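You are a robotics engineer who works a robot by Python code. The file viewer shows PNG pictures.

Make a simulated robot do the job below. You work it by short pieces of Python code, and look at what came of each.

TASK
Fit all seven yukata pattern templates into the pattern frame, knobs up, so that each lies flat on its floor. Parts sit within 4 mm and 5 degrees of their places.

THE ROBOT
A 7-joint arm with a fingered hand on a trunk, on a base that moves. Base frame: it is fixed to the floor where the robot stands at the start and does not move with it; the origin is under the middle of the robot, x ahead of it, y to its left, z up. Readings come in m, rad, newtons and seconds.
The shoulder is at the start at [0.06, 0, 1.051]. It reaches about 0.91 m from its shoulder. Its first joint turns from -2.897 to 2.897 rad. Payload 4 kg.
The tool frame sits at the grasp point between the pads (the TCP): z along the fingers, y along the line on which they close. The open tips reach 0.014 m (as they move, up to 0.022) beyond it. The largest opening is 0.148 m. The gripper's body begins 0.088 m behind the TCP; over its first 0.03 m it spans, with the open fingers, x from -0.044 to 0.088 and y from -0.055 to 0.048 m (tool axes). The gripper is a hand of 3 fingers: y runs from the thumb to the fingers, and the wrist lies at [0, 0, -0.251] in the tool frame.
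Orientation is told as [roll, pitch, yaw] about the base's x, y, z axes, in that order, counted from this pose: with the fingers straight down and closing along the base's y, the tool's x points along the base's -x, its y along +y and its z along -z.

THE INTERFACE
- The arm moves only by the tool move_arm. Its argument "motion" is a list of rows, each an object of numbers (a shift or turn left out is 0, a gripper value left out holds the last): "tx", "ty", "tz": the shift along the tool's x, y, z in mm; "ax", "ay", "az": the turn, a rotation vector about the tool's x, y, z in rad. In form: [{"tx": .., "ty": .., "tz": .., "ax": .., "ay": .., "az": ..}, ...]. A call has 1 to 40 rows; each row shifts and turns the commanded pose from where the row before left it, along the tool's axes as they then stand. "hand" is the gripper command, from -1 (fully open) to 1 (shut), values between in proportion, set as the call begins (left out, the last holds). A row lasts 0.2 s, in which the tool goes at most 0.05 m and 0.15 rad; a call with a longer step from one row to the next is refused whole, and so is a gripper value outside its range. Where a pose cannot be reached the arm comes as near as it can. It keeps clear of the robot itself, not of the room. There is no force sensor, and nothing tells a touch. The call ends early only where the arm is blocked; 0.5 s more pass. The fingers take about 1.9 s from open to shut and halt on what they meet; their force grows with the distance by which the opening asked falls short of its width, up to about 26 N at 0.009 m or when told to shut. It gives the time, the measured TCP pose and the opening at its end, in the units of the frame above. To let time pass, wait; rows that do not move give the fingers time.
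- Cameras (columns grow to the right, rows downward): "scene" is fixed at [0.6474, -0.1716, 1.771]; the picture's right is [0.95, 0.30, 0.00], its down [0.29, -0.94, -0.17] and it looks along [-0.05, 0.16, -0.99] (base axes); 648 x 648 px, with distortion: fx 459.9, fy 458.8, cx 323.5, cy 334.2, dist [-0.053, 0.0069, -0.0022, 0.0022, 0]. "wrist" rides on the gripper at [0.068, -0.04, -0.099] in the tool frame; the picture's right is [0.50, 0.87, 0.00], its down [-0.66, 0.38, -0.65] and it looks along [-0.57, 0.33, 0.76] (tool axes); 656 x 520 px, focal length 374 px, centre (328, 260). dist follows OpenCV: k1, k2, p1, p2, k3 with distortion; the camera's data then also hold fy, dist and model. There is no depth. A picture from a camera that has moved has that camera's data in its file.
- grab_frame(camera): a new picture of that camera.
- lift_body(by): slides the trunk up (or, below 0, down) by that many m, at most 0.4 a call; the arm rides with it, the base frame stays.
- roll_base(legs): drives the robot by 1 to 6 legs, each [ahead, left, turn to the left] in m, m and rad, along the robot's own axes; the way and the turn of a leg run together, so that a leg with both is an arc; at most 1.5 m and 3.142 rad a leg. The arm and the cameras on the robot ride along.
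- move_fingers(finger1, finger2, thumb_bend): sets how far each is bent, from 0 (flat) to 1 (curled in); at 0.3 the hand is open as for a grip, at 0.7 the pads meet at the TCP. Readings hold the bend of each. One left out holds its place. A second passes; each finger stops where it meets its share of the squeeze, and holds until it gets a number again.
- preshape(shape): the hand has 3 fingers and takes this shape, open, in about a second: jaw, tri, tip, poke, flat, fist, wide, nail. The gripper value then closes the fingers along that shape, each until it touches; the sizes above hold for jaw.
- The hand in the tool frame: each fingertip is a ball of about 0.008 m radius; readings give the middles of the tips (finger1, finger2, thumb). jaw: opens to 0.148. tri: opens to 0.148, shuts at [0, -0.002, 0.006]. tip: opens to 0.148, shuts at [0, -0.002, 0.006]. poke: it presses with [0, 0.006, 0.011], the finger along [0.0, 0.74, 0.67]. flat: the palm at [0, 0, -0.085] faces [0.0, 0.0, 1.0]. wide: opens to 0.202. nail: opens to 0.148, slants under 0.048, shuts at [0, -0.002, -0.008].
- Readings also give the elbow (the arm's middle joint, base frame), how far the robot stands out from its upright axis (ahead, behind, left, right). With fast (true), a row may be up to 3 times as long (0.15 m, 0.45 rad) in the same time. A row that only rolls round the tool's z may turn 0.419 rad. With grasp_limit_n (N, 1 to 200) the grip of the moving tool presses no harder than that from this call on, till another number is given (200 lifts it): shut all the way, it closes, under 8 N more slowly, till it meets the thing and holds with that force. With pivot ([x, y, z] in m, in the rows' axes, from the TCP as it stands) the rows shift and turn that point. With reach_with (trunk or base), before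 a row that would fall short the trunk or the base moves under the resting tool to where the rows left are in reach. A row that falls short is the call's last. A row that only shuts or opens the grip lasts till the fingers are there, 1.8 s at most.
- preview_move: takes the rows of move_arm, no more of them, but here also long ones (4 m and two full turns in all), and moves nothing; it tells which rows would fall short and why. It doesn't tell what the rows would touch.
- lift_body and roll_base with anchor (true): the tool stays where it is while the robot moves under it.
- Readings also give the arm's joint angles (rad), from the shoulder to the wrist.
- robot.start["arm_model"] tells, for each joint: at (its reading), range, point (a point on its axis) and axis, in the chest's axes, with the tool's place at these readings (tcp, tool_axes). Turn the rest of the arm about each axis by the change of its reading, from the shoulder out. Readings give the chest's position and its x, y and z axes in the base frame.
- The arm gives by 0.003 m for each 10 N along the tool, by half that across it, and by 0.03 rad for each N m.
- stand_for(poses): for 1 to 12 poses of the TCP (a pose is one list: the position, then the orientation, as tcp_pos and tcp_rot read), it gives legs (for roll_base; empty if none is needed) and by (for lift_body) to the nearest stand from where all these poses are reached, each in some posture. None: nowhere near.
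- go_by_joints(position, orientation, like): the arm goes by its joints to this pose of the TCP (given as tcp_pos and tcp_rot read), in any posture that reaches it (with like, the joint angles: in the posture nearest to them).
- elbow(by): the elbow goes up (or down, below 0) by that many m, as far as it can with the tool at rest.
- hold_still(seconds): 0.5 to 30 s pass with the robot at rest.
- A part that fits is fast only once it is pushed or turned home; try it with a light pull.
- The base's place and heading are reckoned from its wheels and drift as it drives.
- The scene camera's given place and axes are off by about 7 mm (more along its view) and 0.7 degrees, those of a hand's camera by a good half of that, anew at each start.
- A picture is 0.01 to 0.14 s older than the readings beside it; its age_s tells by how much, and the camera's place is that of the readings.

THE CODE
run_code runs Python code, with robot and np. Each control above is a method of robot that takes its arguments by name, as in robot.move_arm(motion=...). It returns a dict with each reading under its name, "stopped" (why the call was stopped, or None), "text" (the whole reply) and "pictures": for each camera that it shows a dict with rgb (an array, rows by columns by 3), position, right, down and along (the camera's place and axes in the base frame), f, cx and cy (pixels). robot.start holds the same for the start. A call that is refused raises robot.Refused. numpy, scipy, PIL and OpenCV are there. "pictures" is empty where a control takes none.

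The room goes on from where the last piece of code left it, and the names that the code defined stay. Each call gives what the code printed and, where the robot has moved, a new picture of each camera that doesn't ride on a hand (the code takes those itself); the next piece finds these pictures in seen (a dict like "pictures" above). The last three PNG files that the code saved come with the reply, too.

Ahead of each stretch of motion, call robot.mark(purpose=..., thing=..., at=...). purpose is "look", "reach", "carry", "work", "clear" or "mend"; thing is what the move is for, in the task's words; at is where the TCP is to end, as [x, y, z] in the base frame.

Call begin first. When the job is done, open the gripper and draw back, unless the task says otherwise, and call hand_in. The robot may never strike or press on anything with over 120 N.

Request:
begin()

```text
The code runs in /workdir/runs/start0.
clock: 0.0
tcp_pos: [0.2481, -0.2301, 1.045]
tcp_rot: [0.001, 0.0, 0.001]
finger_gap: 0.1479
shape: jaw
bend: [0.3, 0.3, 0.3]
fingertips: [[0.0709, 0.0414, 0.0057], [-0.0706, 0.0411, 0.0055], [0.0001, -0.0824, 0.0064]]
joint angles: [0.319, -0.176, -0.503, 2.128, -0.091, 1.171, -2.349]
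elbow: [0.028, -0.0104, 1.3915]
trunk travel left (down, up): [-0.486, 0.104]
robot x, y, heading: [-0.001, 0.0028, 0.007]
stands out: [0.331, 0.285, 0.325, 0.32]
chest position: [-0.0013, 0.0003, 1.0509]
chest axes: [[1.0, 0.0, 0.0], [0.0, 1.0, 0.0], [0.0, 0.0, 1.0]]
at 0 s; pictures: scene
```

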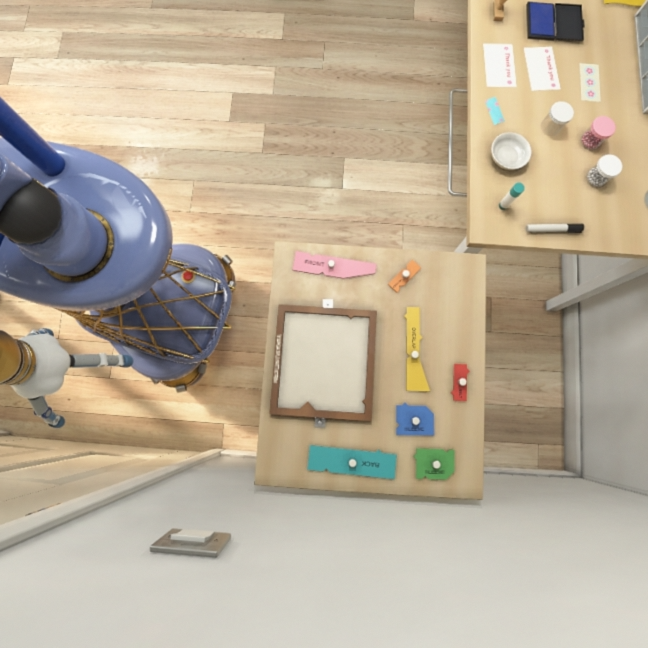

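```python
from PIL import Image
import cv2, json
s=robot.start
for k,v in s.items():
    if k=='pictures':
        for c,p in v.items():
            print(c,{a:(b if a!='rgb' else b.shape) for a,b in p.items()})
    else: print(k,v)
rgb=s['pictures']['scene']['rgb']
Image.fromarray(rgb[230:510,240:500]).resize((1300,1400),Image.BICUBIC).save('a.png')
w=robot.grab_frame(camera='wrist')
print(w.keys())
for c,p in w['pictures'].items():
    print(c,{a:(b if a!='rgb' else b.shape) for a,b in p.items()})
Image.fromarray(w['pictures']['wrist']['rgb']).save('w.png')
```

```text
stopped None
text clock: 0.0
tcp_pos: [0.2481, -0.2301, 1.045]
tcp_rot: [0.001, 0.0, 0.001]
finger_gap: 0.1479
shape: jaw
bend: [0.3, 0.3, 0.3]
fingertips: [[0.0709, 0.0414, 0.0057], [-0.0706, 0.0411, 0.0055], [0.0001, -0.0824, 0.0064]]
joint angles: [0.319, -0.176, -0.503, 2.128, -0.091, 1.171, -2.349]
elbow: [0.028, -0.0104, 1.3915]
trunk travel left (down, up): [-0.486, 0.104]
robot x, y, heading: [-0.001, 0.0028, 0.007]
stands out: [0.331, 0.285, 0.325, 0.32]
chest position: [-0.0013, 0.0003, 1.0509]
chest axes: [[1.0, 0.0, 0.0], [0.0, 1.0, 0.0], [0.0, 0.0, 1.0]]
clock 0.0
tcp_pos [0.2481, -0.2301, 1.045]
tcp_rot [0.001, 0.0, 0.001]
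finger_gap 0.1479
shape jaw
bend [0.3, 0.3, 0.3]
fingertips [[0.0709, 0.0414, 0.0057], [-0.0706, 0.0411, 0.0055], [0.0001, -0.0824, 0.0064]]
joint angles [0.319, -0.176, -0.503, 2.128, -0.091, 1.171, -2.349]
elbow [0.028, -0.0104, 1.3915]
trunk travel left (down, up) [-0.486, 0.104]
robot x, y, heading [-0.001, 0.0028, 0.007]
stands out [0.331, 0.285, 0.325, 0.32]
chest position [-0.0013, 0.0003, 1.0509]
chest axes [[1.0, 0.0, 0.0], [0.0, 1.0, 0.0], [0.0, 0.0, 1.0]]
scene {'position': array([ 0.6474, -0.1716,  1.771 ]), 'right': array([0.9548, 0.2971, 0.    ]), 'down': array([ 0.2929, -0.9411, -0.1693]), 'along': array([-0.0503,  0.1616, -0.9856]), 'f': 459.9, 'cx': 323.5, 'cy': 334.2, 'fy': 458.8, 'dist': array([-0.053 ,  0.0069, -0.0022,  0.0022,  0.    ]), 'model': 'radial', 'age_s': 0.094, 'rgb': (648, 648, 3)}
wrist {'position': array([ 0.1801, -0.2686,  1.1438]), 'right': array([-5.009e-01,  8.655e-01,  7.000e-04]), 'down': array([0.6555, 0.3789, 0.6533]), 'along': array([ 0.5651,  0.3277, -0.7572]), 'f': 374.1, 'cx': 328.0, 'cy': 260.0, 'age_s': 0.039, 'rgb': (520, 656, 3)}
arm_model {'at': [0.31887, -0.17575, -0.50213, 2.12703, -0.09163, 1.17042, -2.34939], 'range': [[-2.86234, 2.86234], [-1.46608, 2.05949], [-2.56563, 2.56563], [0.03491, 2.56563], [-2.86234, 2.86234], [-2.00713, 2.00713], [-3.00197, 3.00197]], 'point': [[0.06, 0.0, -0.1617], [0.06, 0.0, 0.0002], [0.0433, 0.0055, 0.0996], [0.0286, -0.0082, 0.3372], [0.1042, -0.0874, 0.3304], [0.2483, -0.2297, 0.2446], [0.2483, -0.2297, 0.1746]], 'axis': [[0.0, 0.0, -1.0], [0.3135, 0.9496, 0.0], [-0.166, 0.0548, 0.9846], [0.7248, 0.6838, 0.0841], [0.6555, -0.6468, -0.3898], [0.7024, 0.7118, -0.0001], [-0.0001, 0.0, -1.0]], 'slides': [False, False, False, False, False, False, False], 'tcp': [0.2483, -0.2297, -0.006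], 'tool_axes': [[-1.0, 0.0001, 0.0001], [0.0001, 1.0, 0.0], [-0.0001, 0.0, -1.0]]}
dict_keys(['stopped', 'text', 'taken', 'pictures'])
wrist {'position': array([ 0.1801, -0.2686,  1.1438]), 'right': array([-5.009e-01,  8.655e-01,  7.000e-04]), 'down': array([0.6555, 0.3789, 0.6533]), 'along': array([ 0.5651,  0.3277, -0.7572]), 'f': 374.1, 'cx': 328.0, 'cy': 260.0, 'age_s': 0.039, 'rgb': (520, 656, 3)}
at 0 s; pictures: a.png, w.png
```

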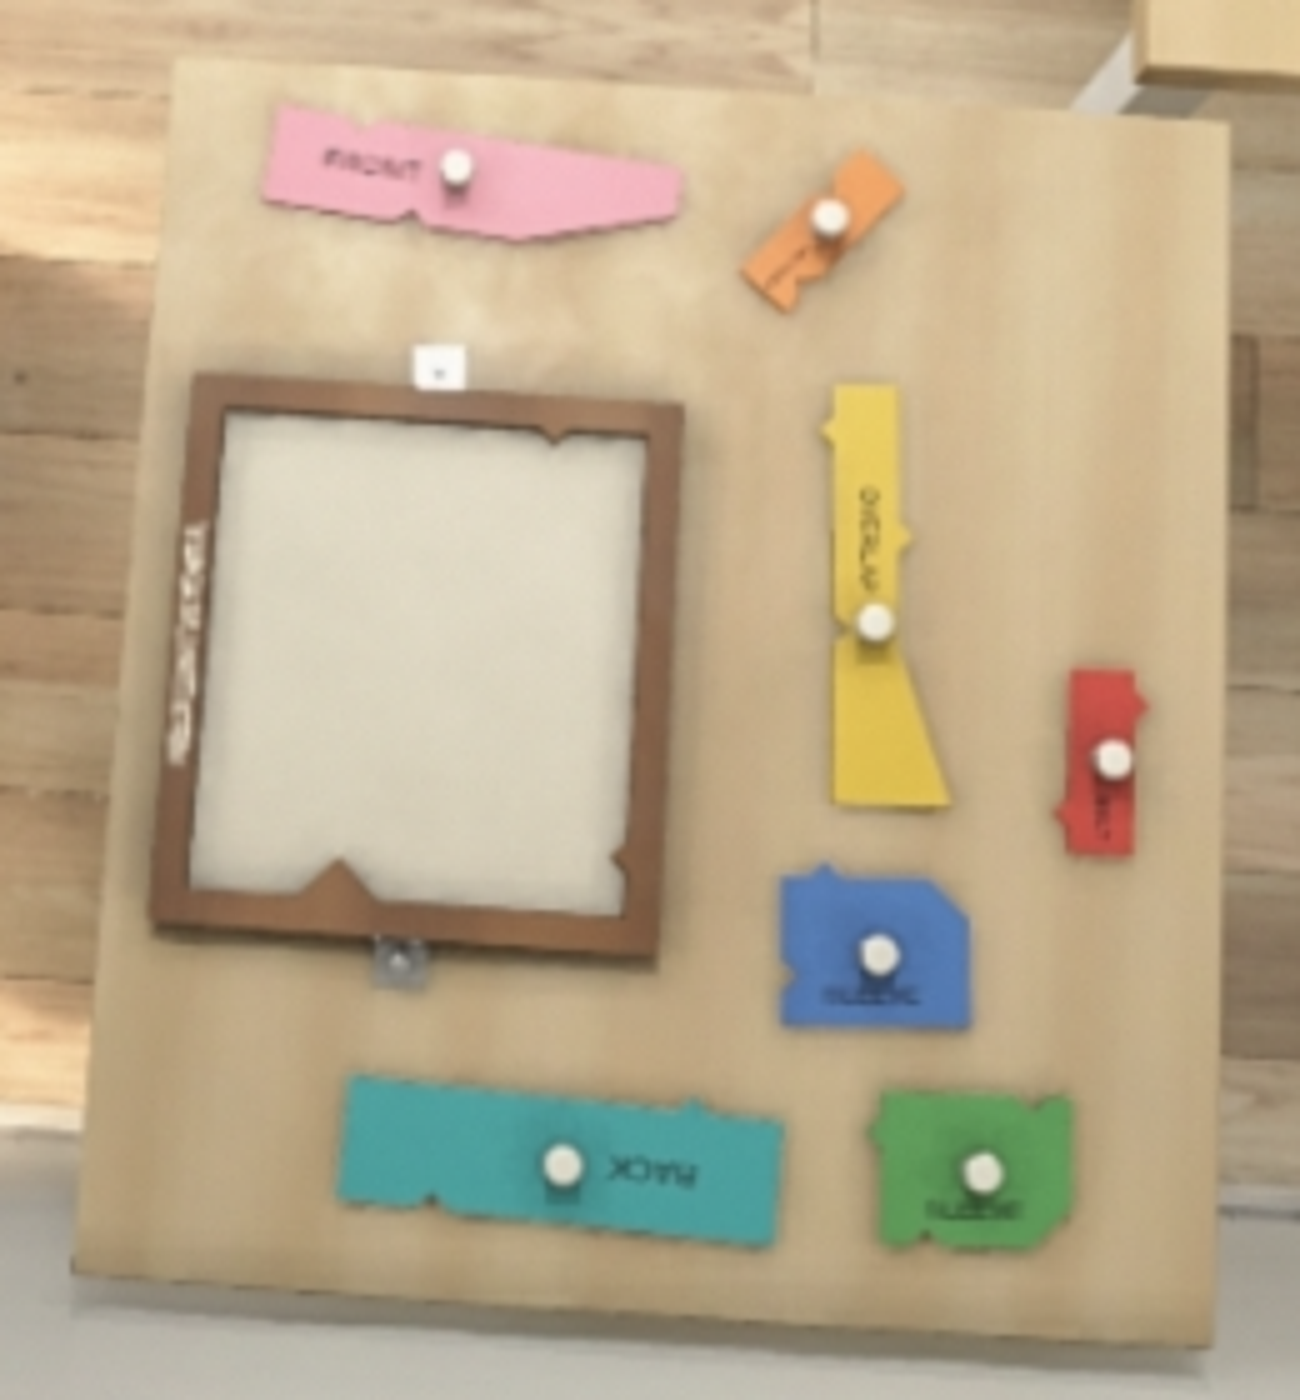

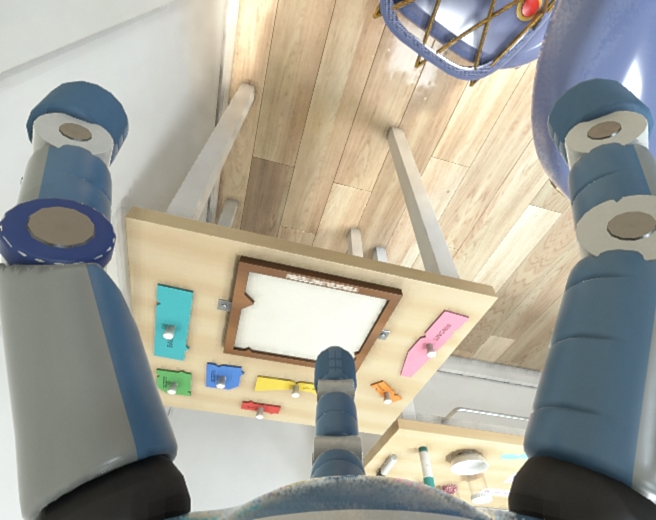

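```python
from scipy.spatial.transform import Rotation as Rot
S0=robot.start['pictures']['scene']; W0=w['pictures']['wrist']
def Kmat(c): return np.array([[c['f'],0,c['cx']],[0,c.get('fy',c['f']),c['cy']],[0,0,1.]])
def Rcam(c): return np.array([c['right'],c['down'],c['along']]).T
def rays(c,uv):
    uv=np.asarray(uv,float).reshape(-1,1,2)
    d=c.get('dist',None)
    n=cv2.undistortPoints(uv,Kmat(c),None if d is None else np.array(d)).reshape(-1,2)
    r=np.c_[n,np.ones(len(n))]@Rcam(c).T
    return r/np.linalg.norm(r,axis=1)[:,None]
def onplane(c,uv,z):
    r=rays(c,uv); p=np.array(c['position'])
    return p+r*((z-p[2])/r[:,2])[:,None]
def proj(c,P):
    P=np.asarray(P,float).reshape(-1,3)
    q=(P-np.array(c['position']))@Rcam(c)
    d=c.get('dist',None)
    uv,_=cv2.projectPoints(q,np.zeros(3),np.zeros(3),Kmat(c),None if d is None else np.array(d))
    return uv.reshape(-1,2)
def tri(obs):
    A=np.zeros((3,3));b=np.zeros(3)
    for c,uv in obs:
        r=rays(c,uv)[0];M=np.eye(3)-np.outer(r,r);A+=M;b+=M@np.array(c['position'])
    X=np.linalg.solve(A,b)
    return X,[np.linalg.norm(np.cross(rays(c,uv)[0],X-np.array(c['position']))) for c,uv in obs]
def z2s(x,y): return (240+(x+.5)/5-.5,230+(y+.5)/5-.5)
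pairs={'tabNL':(z2s(174,58),(497,296)),'tabNR':(z2s(73,1268),(127,217)),
'frNL':(z2s(194,373),(402,293)),'frNR':(z2s(150,924),(239,260)),'frFR':(z2s(657,957),(223,352)),
'pink':(z2s(455,166),(431,354)),'teal':(z2s(562,1165),(167,336)),'blue':(z2s(879,954),(220,385)),'yel':(z2s(874,622),(295,395)),'red':(z2s(1113,759),(259,415)),'or':(z2s(829,216),(387,402))}
for k,(a,b) in pairs.items():
    print(k,*[np.round(x,4) for x in tri([(S0,a),(W0,b)])])
Image.fromarray(W0['rgb'][190:450,110:510]).resize((1600,1040),Image.BICUBIC).save('w.png')
```

```text
tabNL [0.4168 0.1775 0.7345] [0.0007 0.0007]
tabNR [ 0.5488 -0.3593  0.7397] [0.0028 0.0028]
frNL [0.4761 0.032  0.7486] [0.0001 0.0001]
frNR [ 0.5352 -0.2079  0.7514] [0.0025 0.0025]
frFR [ 0.751  -0.1547  0.7513] [0.0032 0.0032]
pink [0.5618 0.1576 0.7615] [0.0002 0.0002]
teal [ 0.7363 -0.2517  0.764 ] [0.0027 0.0027]
blue [ 0.8419 -0.1257  0.76  ] [0.0027 0.0027]
yel [0.8004 0.0133 0.7616] [0.0025 0.0025]
red [ 0.9185 -0.0132  0.7573] [0.0028 0.0028]
or [0.7314 0.1862 0.762 ] [0.001 0.001]
at 0 s; pictures: w.png
```

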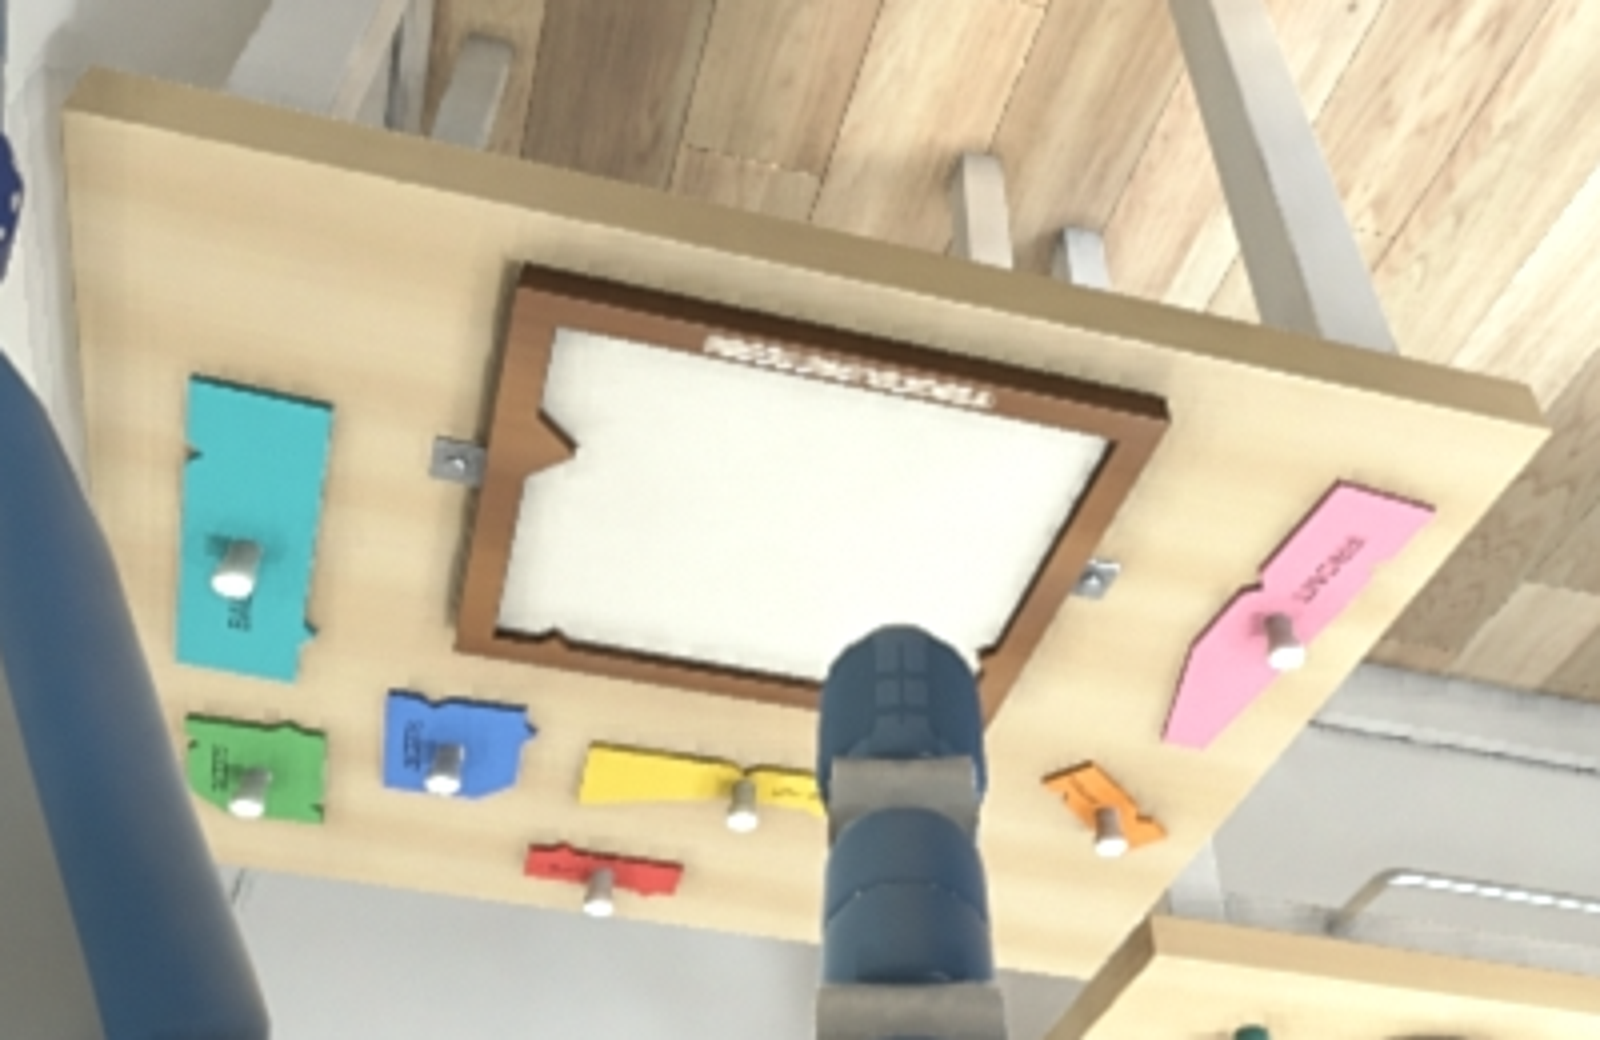

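```python
def ortho(c,z,x0,x1,y0,y1,res,ang=0,org=(0,0),img=None,interp=cv2.INTER_CUBIC):
    xs=np.arange(x0,x1,res); ys=np.arange(y1,y0,-res)
    X,Y=np.meshgrid(xs,ys)
    ca,sa=np.cos(ang),np.sin(ang)
    P=np.c_[org[0]+ca*X.ravel()-sa*Y.ravel(),org[1]+sa*X.ravel()+ca*Y.ravel(),np.full(X.size,z)]
    q=(P-np.array(c['position']))@Rcam(c)
    x=q[:,0]/q[:,2];y=q[:,1]/q[:,2]
    d=c.get('dist',None)
    if d is not None:
        r2=x*x+y*y;k=1+d[0]*r2+d[1]*r2**2+d[4]*r2**3
        x,y=x*k+2*d[2]*x*y+d[3]*(r2+2*x*x),y*k+d[2]*(r2+2*y*y)+2*d[3]*x*y
    u=(x*c['f']+c['cx']).reshape(X.shape).astype(np.float32);v=(y*c.get('fy',c['f'])+c['cy']).reshape(X.shape).astype(np.float32)
    u[q[:,2].reshape(X.shape)<=0]=-100
    return cv2.remap(c['rgb'] if img is None else img,u,v,interp)
fr=[robot.grab_frame(camera='scene')['pictures']['scene']['rgb'].astype(np.float32) for i in range(8)]
print(np.std(fr,axis=0).mean())
S0avg=np.mean(fr,axis=0)
P=onplane(S0,[z2s(194,373),z2s(150,924),z2s(657,957),z2s(684,405)],0.749)
print(P, np.degrees(np.arctan2(*(P[3]-P[0])[1::-1])),np.degrees(np.arctan2(*(P[2]-P[1])[1::-1])))
ang0=np.radians(14)
o=ortho(S0,0.741,-0.06,0.48,-0.17,0.42,0.0004,ang0,P[1],img=S0avg)
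o=np.clip(o,0,255).astype(np.uint8)
Image.fromarray(o).save('a.png'); print(o.shape)
print(robot.grab_frame(camera='scene')['text'])
```

```text
0.69041973
[[ 0.4762453   0.03184265  0.749     ]
 [ 0.53537846 -0.2104329   0.749     ]
 [ 0.7519351  -0.15785087  0.749     ]
 [ 0.69389868  0.08382074  0.749     ]] 13.431318604846817 13.647847554662683
(1475, 1350, 3)
taken
at 0 s; pictures: a.png
```

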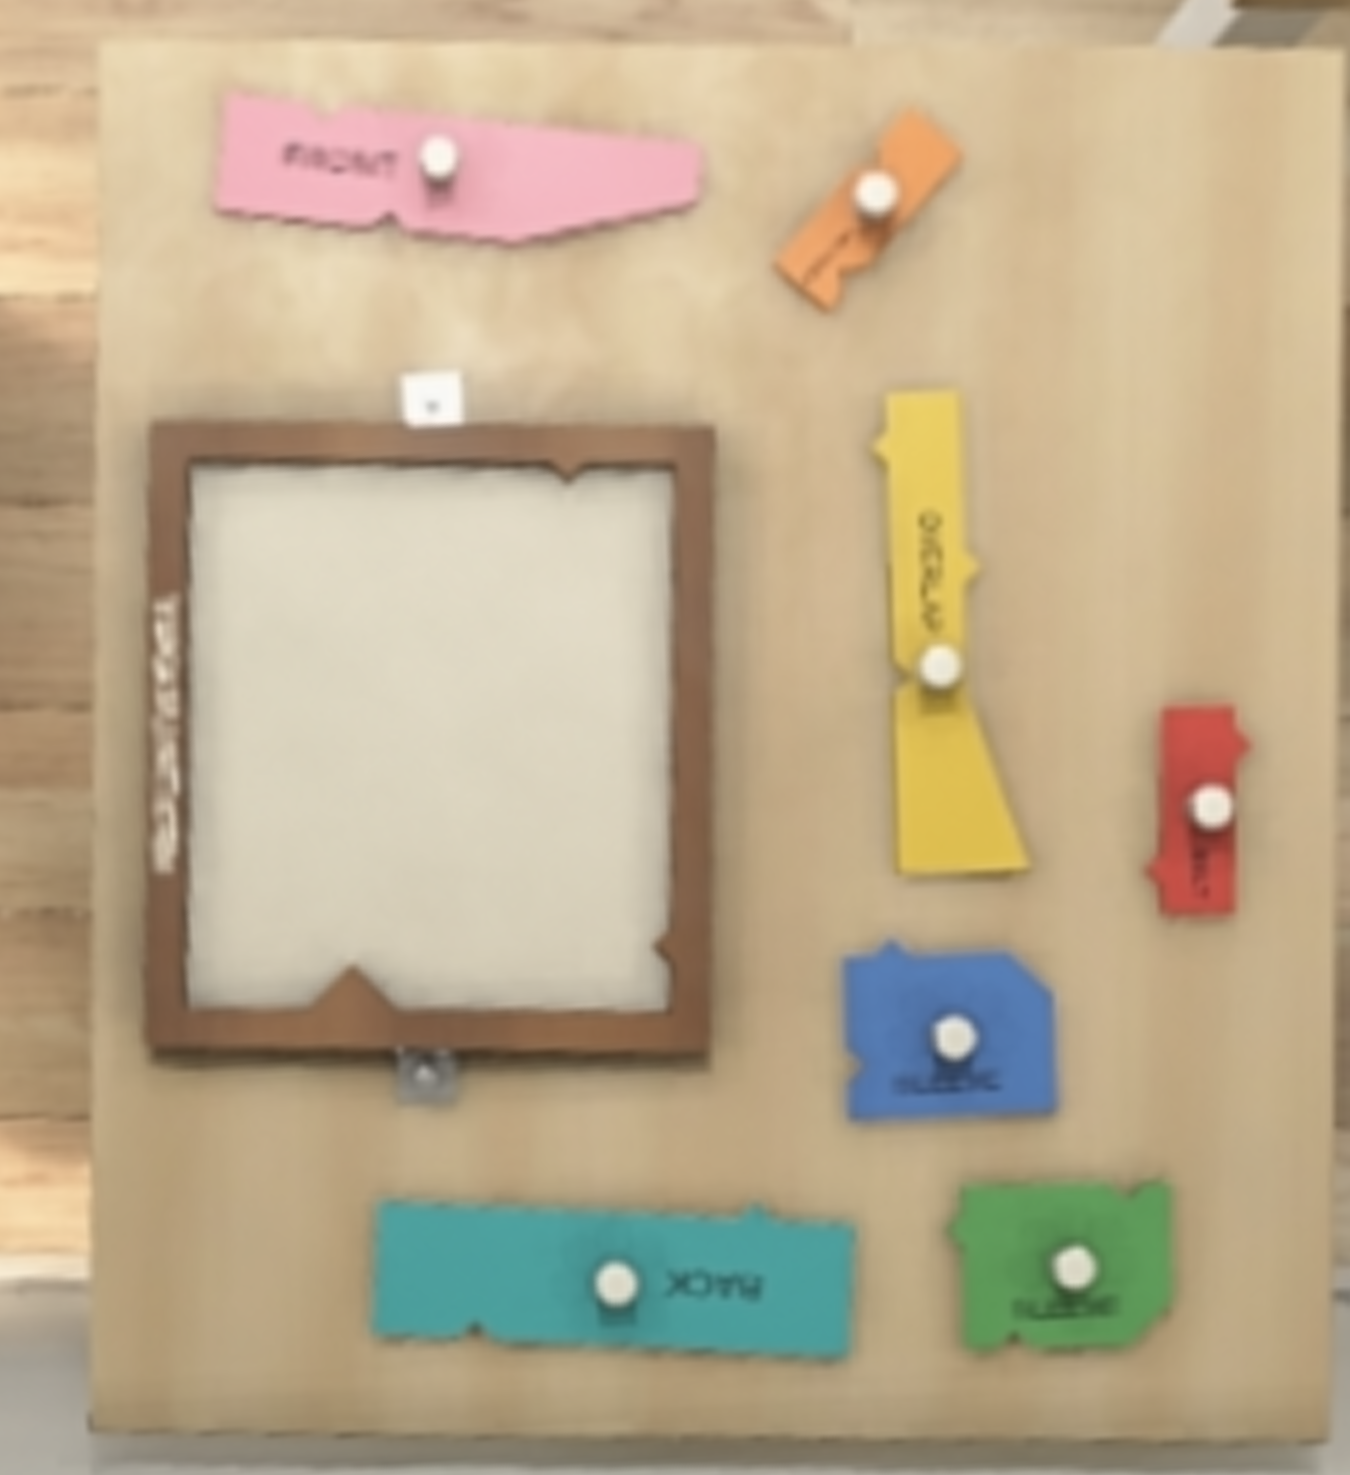

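```python
print('legs',onplane(W0,[(245,88),(395,130),(230,202),(354,231),(380,249)],0))
print('wall base scene',onplane(S0,[(225,452),(255,455),(490,470),(565,473)],0))
print('wall base scene z.08',onplane(S0,[(225,456),(255,458),(490,475),(565,479)],0.08))
print('table',onplane(S0,[z2s(174,58),z2s(73,1268),z2s(1212,1346),z2s(1230,122)],0.737))
print('other table',onplane(S0,[(468,245),(468,0),(648,255)],0.75))
print('wheels',onplane(S0,[(228,265),(185,385)],0.05))
Image.fromarray(S0['rgb'][80:600,0:300]).resize((900,1560),Image.BICUBIC).save('a.png')
Image.fromarray(W0['rgb'][0:300,100:656]).resize((1668,900),Image.BICUBIC).save('w.png')
kn={'pink':(0.5618,0.1576),'teal':(0.7363,-0.2517),'blue':(0.8419,-0.1257),'yel':(0.8004,0.0133),'red':(0.9185,-0.0132),'or':(0.7314,0.1862),'green':tuple(onplane(S0,[z2s(982,1173)],0.761)[0,:2])}
print(kn)
print(robot.stand_for(poses=[[*v,0.755,0,0,0] for v in kn.values()]))
```

```text
legs [[ 0.58545861 -0.31026745  0.        ]
 [ 0.46788603  0.1394082   0.        ]
 [ 0.97226112 -0.21235023  0.        ]
 [ 0.85901219  0.23899148  0.        ]
 [ 0.88172248  0.37506441  0.        ]]
wall base scene [[ 0.33635592 -0.42354225  0.        ]
 [ 0.44810039 -0.39958774  0.        ]
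 [ 1.30811669 -0.19202226  0.        ]
 [ 1.58595936 -0.12132768  0.        ]]
wall base scene z.08 [[ 0.35499085 -0.42554602  0.08      ]
 [ 0.46044011 -0.39932877  0.08      ]
 [ 1.28264899 -0.20810804  0.08      ]
 [ 1.54839256 -0.14423595  0.08      ]]
table [[ 0.41687965  0.1771993   0.737     ]
 [ 0.54839937 -0.3625994   0.737     ]
 [ 1.03170645 -0.24808061  0.737     ]
 [ 0.90318888  0.29566019  0.737     ]]
other table [[0.85506788 0.2988332  0.75      ]
 [0.69231143 0.96998361 0.75      ]
 [1.27414819 0.40621622 0.75      ]]
wheels [[ 0.1207837   0.26218496  0.05      ]
 [ 0.12068012 -0.22948336  0.05      ]]
{'pink': (0.5618, 0.1576), 'teal': (0.7363, -0.2517), 'blue': (0.8419, -0.1257), 'yel': (0.8004, 0.0133), 'red': (0.9185, -0.0132), 'or': (0.7314, 0.1862), 'green': (np.float64(0.9096333233475362), np.float64(-0.2050593036448194))}
{'stopped': None, 'text': 'legs: None\nby: None', 'legs': None, 'by': None, 'pictures': {}}
at 0 s; pictures: scene, a.png, w.png
```

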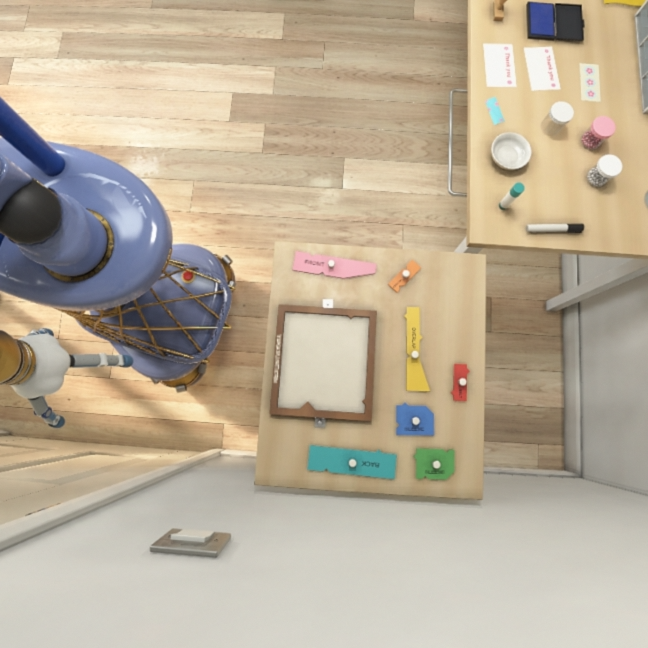

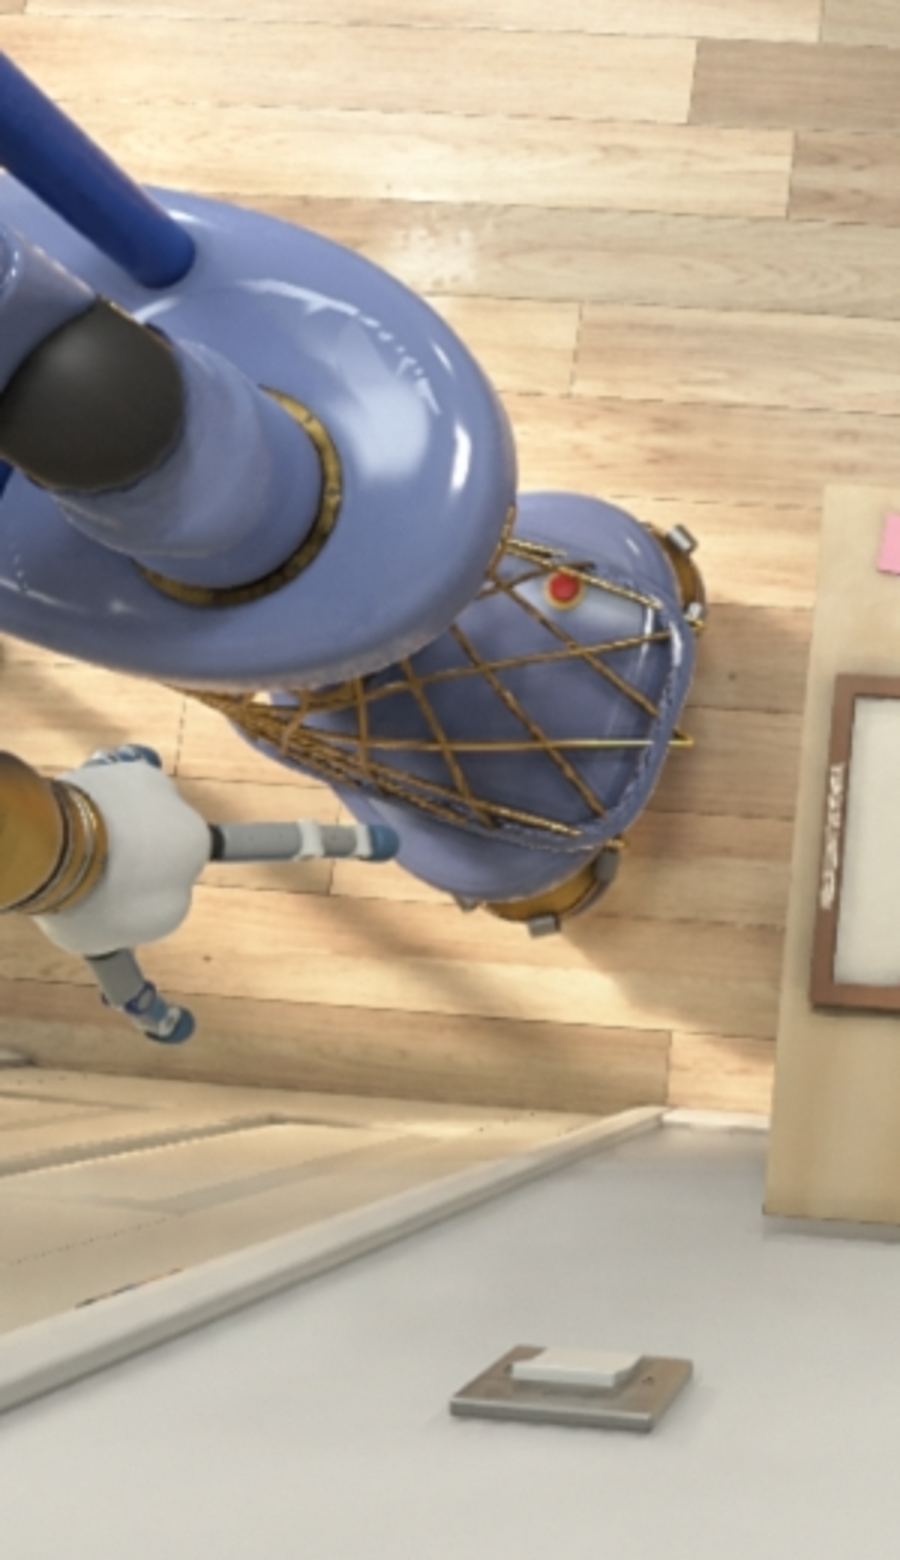

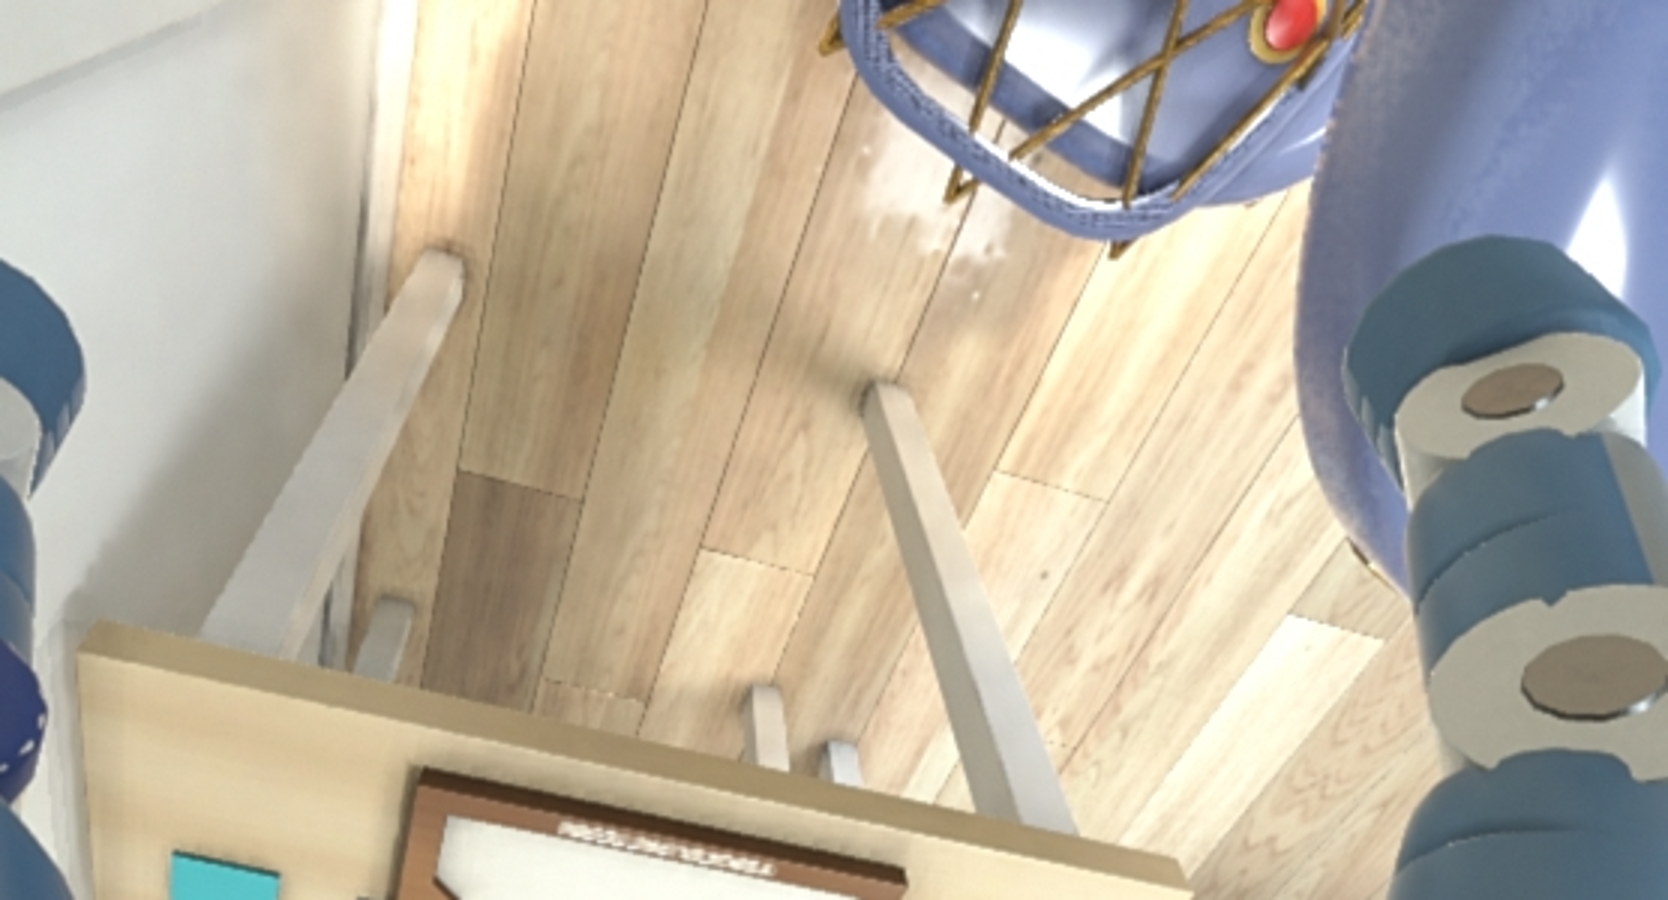

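```python
for k,v in kn.items():
    r=robot.stand_for(poses=[[*v,0.755,0,0,0]]); print(k,r['legs'],r['by'])
for ks in (['pink','or','teal'],['red','green'],['blue','yel','teal','pink','or']):
    r=robot.stand_for(poses=[[*kn[k],0.755,0,0,0] for k in ks]); print(ks,r['legs'],r['by'])
print(tri([(S0,(690/3,80+742/3)),(W0,(100+953/3,202/3))]))
print(tri([(S0,(700/3,80+632/3)),(W0,(100+1115/3,257/3))]))
print(tri([(S0,(622/3,80+845/3)),(W0,(100+825/3,52/3))]))
print(tri([(S0,(563/3,80+588/3)),(W0,(100+1290/3,22/3))]))
for z in (0.75,0.8,0.85,0.9):
    print(z,np.round(onplane(S0,[(517/3,80+470/3),(470/3,80+610/3),(380/3,80+665/3),(250/3,80+688/3),(470/3,80+345/3),(350/3,80+250/3),(200/3,80+195/3)],z)[:,:2],3).tolist())
    print('  w',np.round(onplane(W0,[(100+1295/3,330/3),(100+1320/3,480/3),(100+1400/3,590/3),(100+1325/3,140/3),(100+1370/3,0)],z)[:,:2],3).tolist())
```

```text
pink [] 0.0
teal [[0.225, -0.075, 0.0]] 0.0
blue [[0.225, -0.075, 0.0]] 0.0
yel [[0.225, -0.075, 0.0]] 0.0
red [[0.6, 0.45, 0.0]] 0.0
or [[0.15, 0.075, 0.0]] 0.0
green [[0.225, -0.15, 0.0]] 0.0
['pink', 'or', 'teal'] [[0.225, -0.075, 0.0]] 0.0
['red', 'green'] [[1.2, 0.15, 0.0], [0.0, 0.0, 0.262]] 0.0
['blue', 'yel', 'teal', 'pink', 'or'] [[0.225, -0.075, 0.0]] 0.0
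(array([0.26606614, 0.00406004, 0.26770952]), [np.float64(0.0002694326493045713), np.float64(0.0002694326493045355)])
(array([0.23586529, 0.12677393, 0.27370711]), [np.float64(0.0011118489484075102), np.float64(0.0011118489484075688)])
(array([ 0.23603102, -0.12846426,  0.28096836]), [np.float64(0.0008773795884699826), np.float64(0.0008773795884700099)])
(array([0.0701124 , 0.12757678, 0.26819347]), [np.float64(0.002560760598555569), np.float64(0.002560760598555501)])
0.75 [[0.185, 0.113], [0.19, -0.005], [0.139, -0.067], [0.047, -0.114], [0.11, 0.201], [-0.017, 0.251], [-0.159, 0.262]]
  w [[0.192, -0.019], [0.225, 0.034], [0.241, 0.102], [0.147, -0.057], [0.116, -0.076]]
0.8 [[0.208, 0.099], [0.213, -0.013], [0.164, -0.072], [0.077, -0.117], [0.137, 0.183], [0.016, 0.23], [-0.12, 0.241]]
  w [[0.19, -0.05], [0.219, -0.004], [0.233, 0.055], [0.151, -0.084], [0.124, -0.1]]
0.85 [[0.23, 0.085], [0.235, -0.021], [0.189, -0.077], [0.106, -0.12], [0.163, 0.165], [0.048, 0.21], [-0.08, 0.22]]
  w [[0.189, -0.082], [0.214, -0.042], [0.226, 0.008], [0.155, -0.111], [0.132, -0.125]]
0.9 [[0.253, 0.071], [0.258, -0.029], [0.213, -0.082], [0.135, -0.123], [0.189, 0.146], [0.081, 0.189], [-0.041, 0.198]]
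  w [[0.187, -0.114], [0.208, -0.081], [0.218, -0.039], [0.16, -0.138], [0.141, -0.149]]
at 0 s; pictures: scene
```

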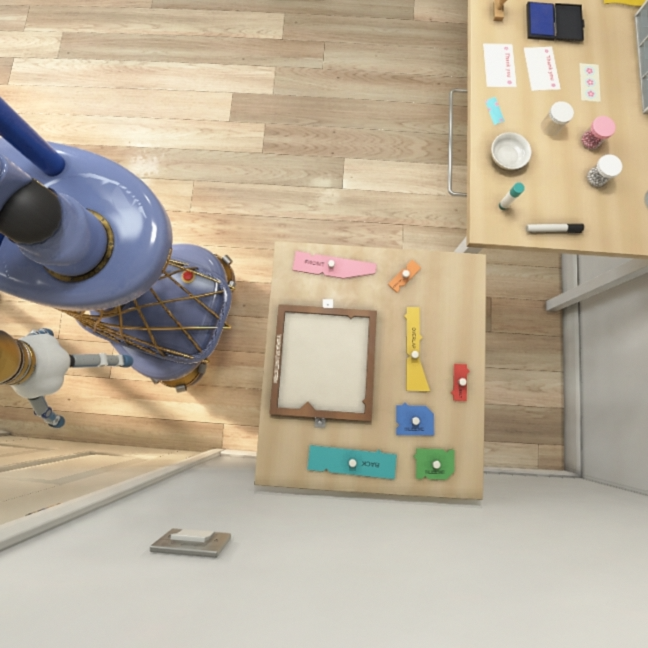

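```python
from scipy.optimize import least_squares
ps=np.array([(150,185),(250,205),(350,250),(430,305),(485,370),(515,450),(512,520),(480,600),(420,650),(330,680),(240,688),(150,680),(60,660),(0,640)])/3+[0,80]
pw=np.array([(1370,0),(1325,140),(1300,260),(1295,330),(1305,430),(1340,520),(1400,590)])/3+[100,0]
def resd(p):
    c=np.array([p[0],0,p[1]]);ax=np.array(p[2:5]);o=[]
    for cam,uv in((S0,ps),(W0,pw)):
        r=rays(cam,uv)/ax;r/=np.linalg.norm(r,axis=1)[:,None]
        o+=list(np.linalg.norm(np.cross(r,(c-cam['position'])/ax),axis=1)-1)
    return o
r=least_squares(resd,[0,0.82,0.22,0.18,0.1]);print(r.x,np.round(r.fun,3))
TA=np.radians(13.6);TO=np.array([0.5484,-0.3626])
RT=np.array([[np.cos(TA),-np.sin(TA)],[np.sin(TA),np.cos(TA)]])
def toT(p): return (np.asarray(p)[...,:2]-TO)@RT
def frT(p): return np.asarray(p)[...,:2]@RT.T+TO
print({k:np.round(toT(v),3).tolist() for k,v in kn.items()})
print('wall',toT(onplane(S0,[(225,450.5),(255,454),(490,468),(565,471)],0)))
print('wall w',toT(onplane(W0,[(100+417/3,0),(100+400/3,150/3),(100+385/3,300/3)],0)))
print('legs',toT(onplane(W0,[(100+425/3,250/3),(100+462/3,258/3),(100+870/3,380/3),(100+905/3,388/3)],0)))
for z in (0.05,0.1,0.15):
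    print(z,np.round(onplane(S0,np.array([(545,935),(465,910),(620,870),(690,530),(703,615),(645,520),(550,492),(500,900)])/3+[0,80],z)[:,:2],3).tolist())
# switch
for uv in [(150,550),(231,534)]:
    rr=rays(S0,[uv])[0];p=S0['position'];n=RT[:,1];t=(-0.02-toT(p)[1])/(rr[:2]@n);X=p+t*rr;print('switch',toT(X),X[2])
print('stand',frT([-0.25,0.335]))
```

```text
[-5.05915371e+03  1.09347843e+00  5.05947981e+03  1.34849170e+01
  4.71761000e+01] [-0. -0.  0.  0.  0.  0. -0. -0. -0.  0.  0.  0. -0. -0. -0. -0. -0. -0.
 -0. -0. -0.]
{'pink': [0.135, 0.502], 'teal': [0.209, 0.064], 'blue': [0.341, 0.161], 'yel': [0.333, 0.306], 'red': [0.442, 0.253], 'or': [0.307, 0.49], 'green': [0.388, 0.068]}
wall [[-0.22094426 -0.00383252]
 [-0.10649345 -0.00868167]
 [ 0.77841937 -0.00547696]
 [ 1.06525904 -0.00205274]]
wall w [[-1.57420138e-01 -2.70213211e-03]
 [-4.04311754e-02 -2.39310576e-03]
 [ 9.57038116e-02 -1.46857500e-04]]
legs [[0.03837322 0.03115405]
 [0.03553497 0.06622964]
 [0.0344733  0.48791288]
 [0.03198345 0.52587753]]
0.05 [[0.117, -0.257], [0.009, -0.258], [0.18, -0.151], [0.117, 0.297], [0.171, 0.193], [0.056, 0.292], [-0.079, 0.292], [0.048, -0.233]]
0.1 [[0.133, -0.254], [0.028, -0.256], [0.194, -0.152], [0.132, 0.283], [0.185, 0.182], [0.073, 0.279], [-0.058, 0.278], [0.065, -0.231]]
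0.15 [[0.148, -0.252], [0.047, -0.253], [0.207, -0.153], [0.148, 0.27], [0.199, 0.172], [0.09, 0.265], [-0.036, 0.265], [0.082, -0.229]]
switch [-0.06117699 -0.02      ] 1.181902833515274
switch [ 0.01911113 -0.02      ] 1.0794447143798336
stand [ 0.22663714 -0.09577859]
at 0 s; pictures: none, as the robot has not moved
```

```python
def resd2(p):
    c=np.array([p[0],0,p[1]]);ax=np.array(p[2:5]);o=[]
    for cam,uv in((S0,ps),(W0,pw)):
        r=rays(cam,uv)/ax;r/=np.linalg.norm(r,axis=1)[:,None]
        d=(cam['position']-c)/ax; q=d-r*(r@d)[:,None]; n=np.linalg.norm(q,axis=1)
        o+=list((n-1)/np.linalg.norm(q/n[:,None]/ax,axis=1))
    return o
r=least_squares(resd2,[0,0.82,0.22,0.18,0.1],bounds=([-.1,.6,.1,.1,.03],[.1,1,.35,.35,.3]));print(r.x,np.round(r.fun,4))
R0=np.diag([-1.,1,-1])
def Rof(rpy): return Rot.from_euler('xyz',rpy).as_matrix()@R0
def rpyof(R): return Rot.from_matrix(R@R0).as_euler('xyz')
def Ryaw(y): return Rof([0,0,y])
class St: pass
st=St(); st.p=np.array(robot.start['tcp_pos']); st.R=Rof(robot.start['tcp_rot']); st.last=robot.start
def rows_from(poses,p=None,R=None):
    p=st.p if p is None else p; R=st.R if R is None else R
    rows=[]
    for q,Q in poses:
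        t=R.T@(q-p)*1000; a=Rot.from_matrix(R.T@Q).as_rotvec()
        rows.append(dict(tx=float(t[0]),ty=float(t[1]),tz=float(t[2]),ax=float(a[0]),ay=float(a[1]),az=float(a[2])))
        p,R=q,Q
    return rows
def show(r):
    print({k:r[k] for k in ('stopped','clock','tcp_pos','tcp_rot','finger_gap','joint angles','elbow','chest position') if k in r})
pv=robot.preview_move(motion=rows_from([(np.array([0.42,0.0,1.0]),Ryaw(np.radians(-120)))]))
print(pv['text'])
```

```text
[0.09071952 0.98172374 0.19089992 0.15151005 0.170712  ] [-0.0034 -0.001   0.0018  0.0076  0.011   0.0105  0.0062  0.0038 -0.002
 -0.0088 -0.0109 -0.0094 -0.0037  0.0024  0.0191  0.0137  0.0081  0.0038
 -0.0044 -0.0153 -0.0288]
every row is in reach
fingertips at the last pose, as now bent (base frame): [[0.491, 0.041, 0.994], [0.42, -0.082, 0.994], [0.349, 0.041, 0.994]]
at 0 s; pictures: scene
```

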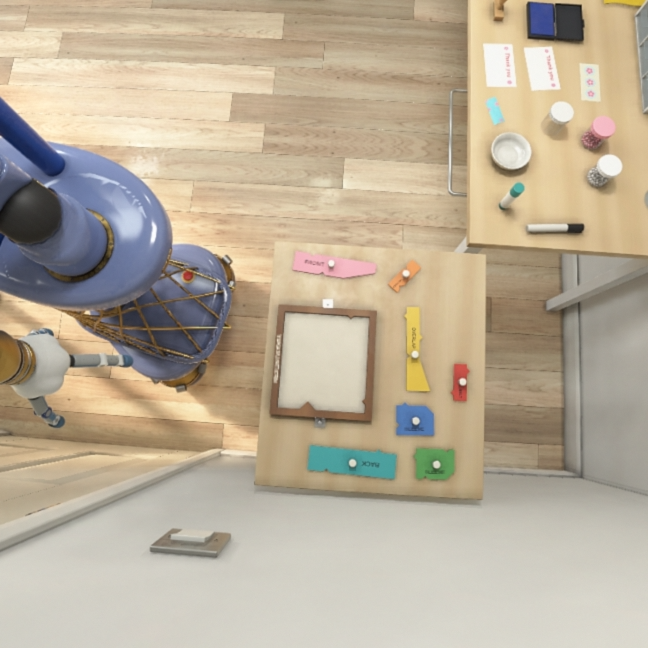

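```python
from scipy.interpolate import PchipInterpolator
def path(p0,y0,wps,vmax=0.04,wmax=0.14,nmin=2,ease=2,vend=None):
    """wps: list of (xyz,yaw); smooth path, limited steps; yaw unwrapped by caller"""
    Q=np.array([[*p0,y0]]+[[*p,y] for p,y in wps],float)
    d=np.maximum(np.linalg.norm(np.diff(Q[:,:3],axis=0),axis=1)/vmax,np.abs(np.diff(Q[:,3]))/wmax)+1e-6
    s=np.r_[0,np.cumsum(d)]
    f=PchipInterpolator(s,Q) if len(Q)>2 else (lambda t:Q[0]+np.outer(t/s[-1],Q[1]-Q[0]))
    t=np.linspace(0,s[-1],2000);X=f(t)
    dd=np.maximum(np.linalg.norm(np.diff(X[:,:3],axis=0),axis=1)/vmax,np.abs(np.diff(X[:,3]))/wmax)+1e-9
    L=np.r_[0,np.cumsum(dd)]
    n=nmin
    while True:
        k=np.arange(n); v=np.minimum(1,np.minimum((k+1)/(ease+1),(n-k)/(ease+1)))
        if v.sum()>=L[-1]: break
        n+=1
    c=np.cumsum(v)/v.sum()*L[-1]
    Y=f(np.interp(c,L,t)); Y[-1]=Q[-1]
    return [(y[:3].copy(),y[3]) for y in Y]
st.p=np.array([0.2483,-0.2297,1.045]); st.y=0.0; st.R=Ryaw(0)
log=[]
def run(pl,hand=None,**kw):
    poses=[(p,Ryaw(y)) for p,y in pl]
    rows=rows_from(poses)
    assert len(rows)<=40,len(rows)
    if hand is not None: kw['hand']=float(hand)
    r=robot.move_arm(motion=rows,**kw)
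    st.p,st.y=pl[-1][0].copy(),pl[-1][1]; st.R=Ryaw(st.y); st.last=r
    log.append((st.p.copy(),st.y,r['tcp_pos'],r['tcp_rot']))
    show(r); print('  cmd',np.round(st.p,4),round(st.y,4),'err mm',np.round((np.array(r['tcp_pos'])-st.p)*1000,1),'rot err',np.round(Rot.from_matrix(Rof(r['tcp_rot'])@st.R.T).as_rotvec(),4))
    return r
pl=path(st.p,st.y,[(np.array([0.41,0.02,0.94]),np.radians(-120))])
print(len(pl),robot.preview_move(motion=rows_from([(p,Ryaw(y)) for p,y in pl]))['text'])
robot.mark(purpose='reach',thing='back template',at=[0.41,0.02,0.94])
r=run(pl)
print(r['text'])
W1=robot.grab_frame(camera='wrist')['pictures']['wrist']; R1=r
Image.fromarray(W1['rgb']).save('w.png')
```

```text
17 every row is in reach
fingertips at the last pose, as now bent (base frame): [[0.481, 0.061, 0.934], [0.41, -0.062, 0.934], [0.339, 0.061, 0.934]]
{'stopped': None, 'clock': 3.9, 'tcp_pos': [0.4098, 0.02, 0.9411], 'tcp_rot': [-0.003, 0.0, -2.097], 'finger_gap': 0.1479, 'joint angles': [0.028, 0.148, 0.094, 2.152, -0.016, 0.846, 0.604], 'elbow': [0.1471, -0.0, 1.3809], 'chest position': [-0.001, 0.0004, 1.0509]}
  cmd [0.41 0.02 0.94] -2.0944 err mm [-0.2  0.   1.1] rot err [ 0.0015  0.0026 -0.0026]
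clock: 3.9
tcp_pos: [0.4098, 0.02, 0.9411]
tcp_rot: [-0.003, 0.0, -2.097]
finger_gap: 0.1479
shape: jaw
bend: [0.3, 0.3, 0.3]
fingertips: [[0.0709, 0.0414, 0.0057], [-0.0706, 0.0411, 0.0055], [0.0001, -0.0824, 0.0064]]
joint angles: [0.028, 0.148, 0.094, 2.152, -0.016, 0.846, 0.604]
elbow: [0.1471, -0.0, 1.3809]
joints allow a turn about the tool's z of: [2.443, -3.665]
trunk travel left (down, up): [-0.486, 0.104]
robot x, y, heading: [-0.001, 0.0028, 0.007]
stands out: [0.492, 0.285, 0.325, 0.261]
chest position: [-0.001, 0.0004, 1.0509]
chest axes: [[1.0, 0.0, -0.0003], [0.0, 1.0, -0.0001], [0.0003, 0.0001, 1.0]]
at 4 s; pictures: scene, w.png
```

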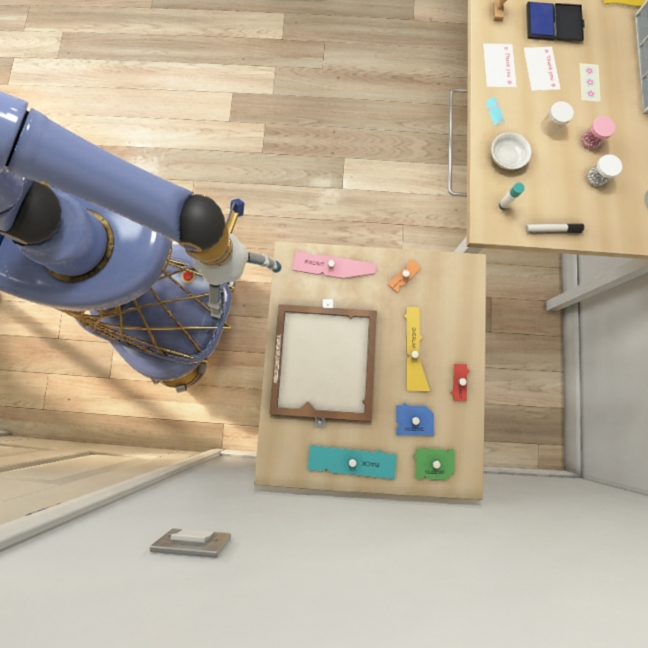

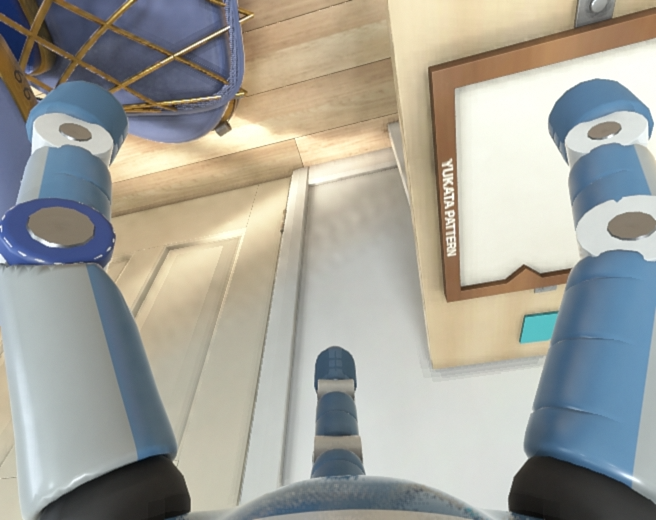

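```python
d=frT([-0.25,0.318]);th=TA
c,s_=np.cos(th/2),np.sin(th/2)
leg=np.array([c*d[0]+s_*d[1],-s_*d[0]+c*d[1]])/(np.sin(th/2)/(th/2))
print(d,leg)
robot.mark(purpose='reach',thing='back template',at=[*map(float,d+RT@np.array([0.41,0.02])),0.94])
r=robot.roll_base(legs=[[float(leg[0]),float(leg[1]),float(th)]])
print(r['text'])
W2=robot.grab_frame(camera='wrist')['pictures']['wrist']; R2=r
Image.fromarray(W2['rgb']).resize((1312,1040),Image.BICUBIC).save('w.png')
```

```text
[ 0.23063456 -0.11230193] [ 0.21622241 -0.13914642]
clock: 6.2
tcp_pos: [0.6259, 0.0037, 0.9404]
tcp_rot: [-0.004, 0.0, -1.857]
finger_gap: 0.1479
shape: jaw
bend: [0.3, 0.3, 0.3]
fingertips: [[0.0709, 0.0414, 0.0057], [-0.0706, 0.0411, 0.0055], [0.0001, -0.0824, 0.0064]]
joint angles: [0.03, 0.147, 0.094, 2.152, -0.016, 0.846, 0.599]
elbow: [0.3753, -0.0764, 1.3782]
trunk travel left (down, up): [-0.486, 0.104]
robot x, y, heading: [0.2329, -0.1118, 0.241]
stands out: [0.493, 0.3, 0.327, 0.317]
chest position: [0.2326, -0.112, 1.052]
chest axes: [[0.9717, 0.2361, -0.0003], [-0.2361, 0.9717, 0.0001], [0.0003, 0.0, 1.0]]
at 6 s; pictures: scene, w.png
```

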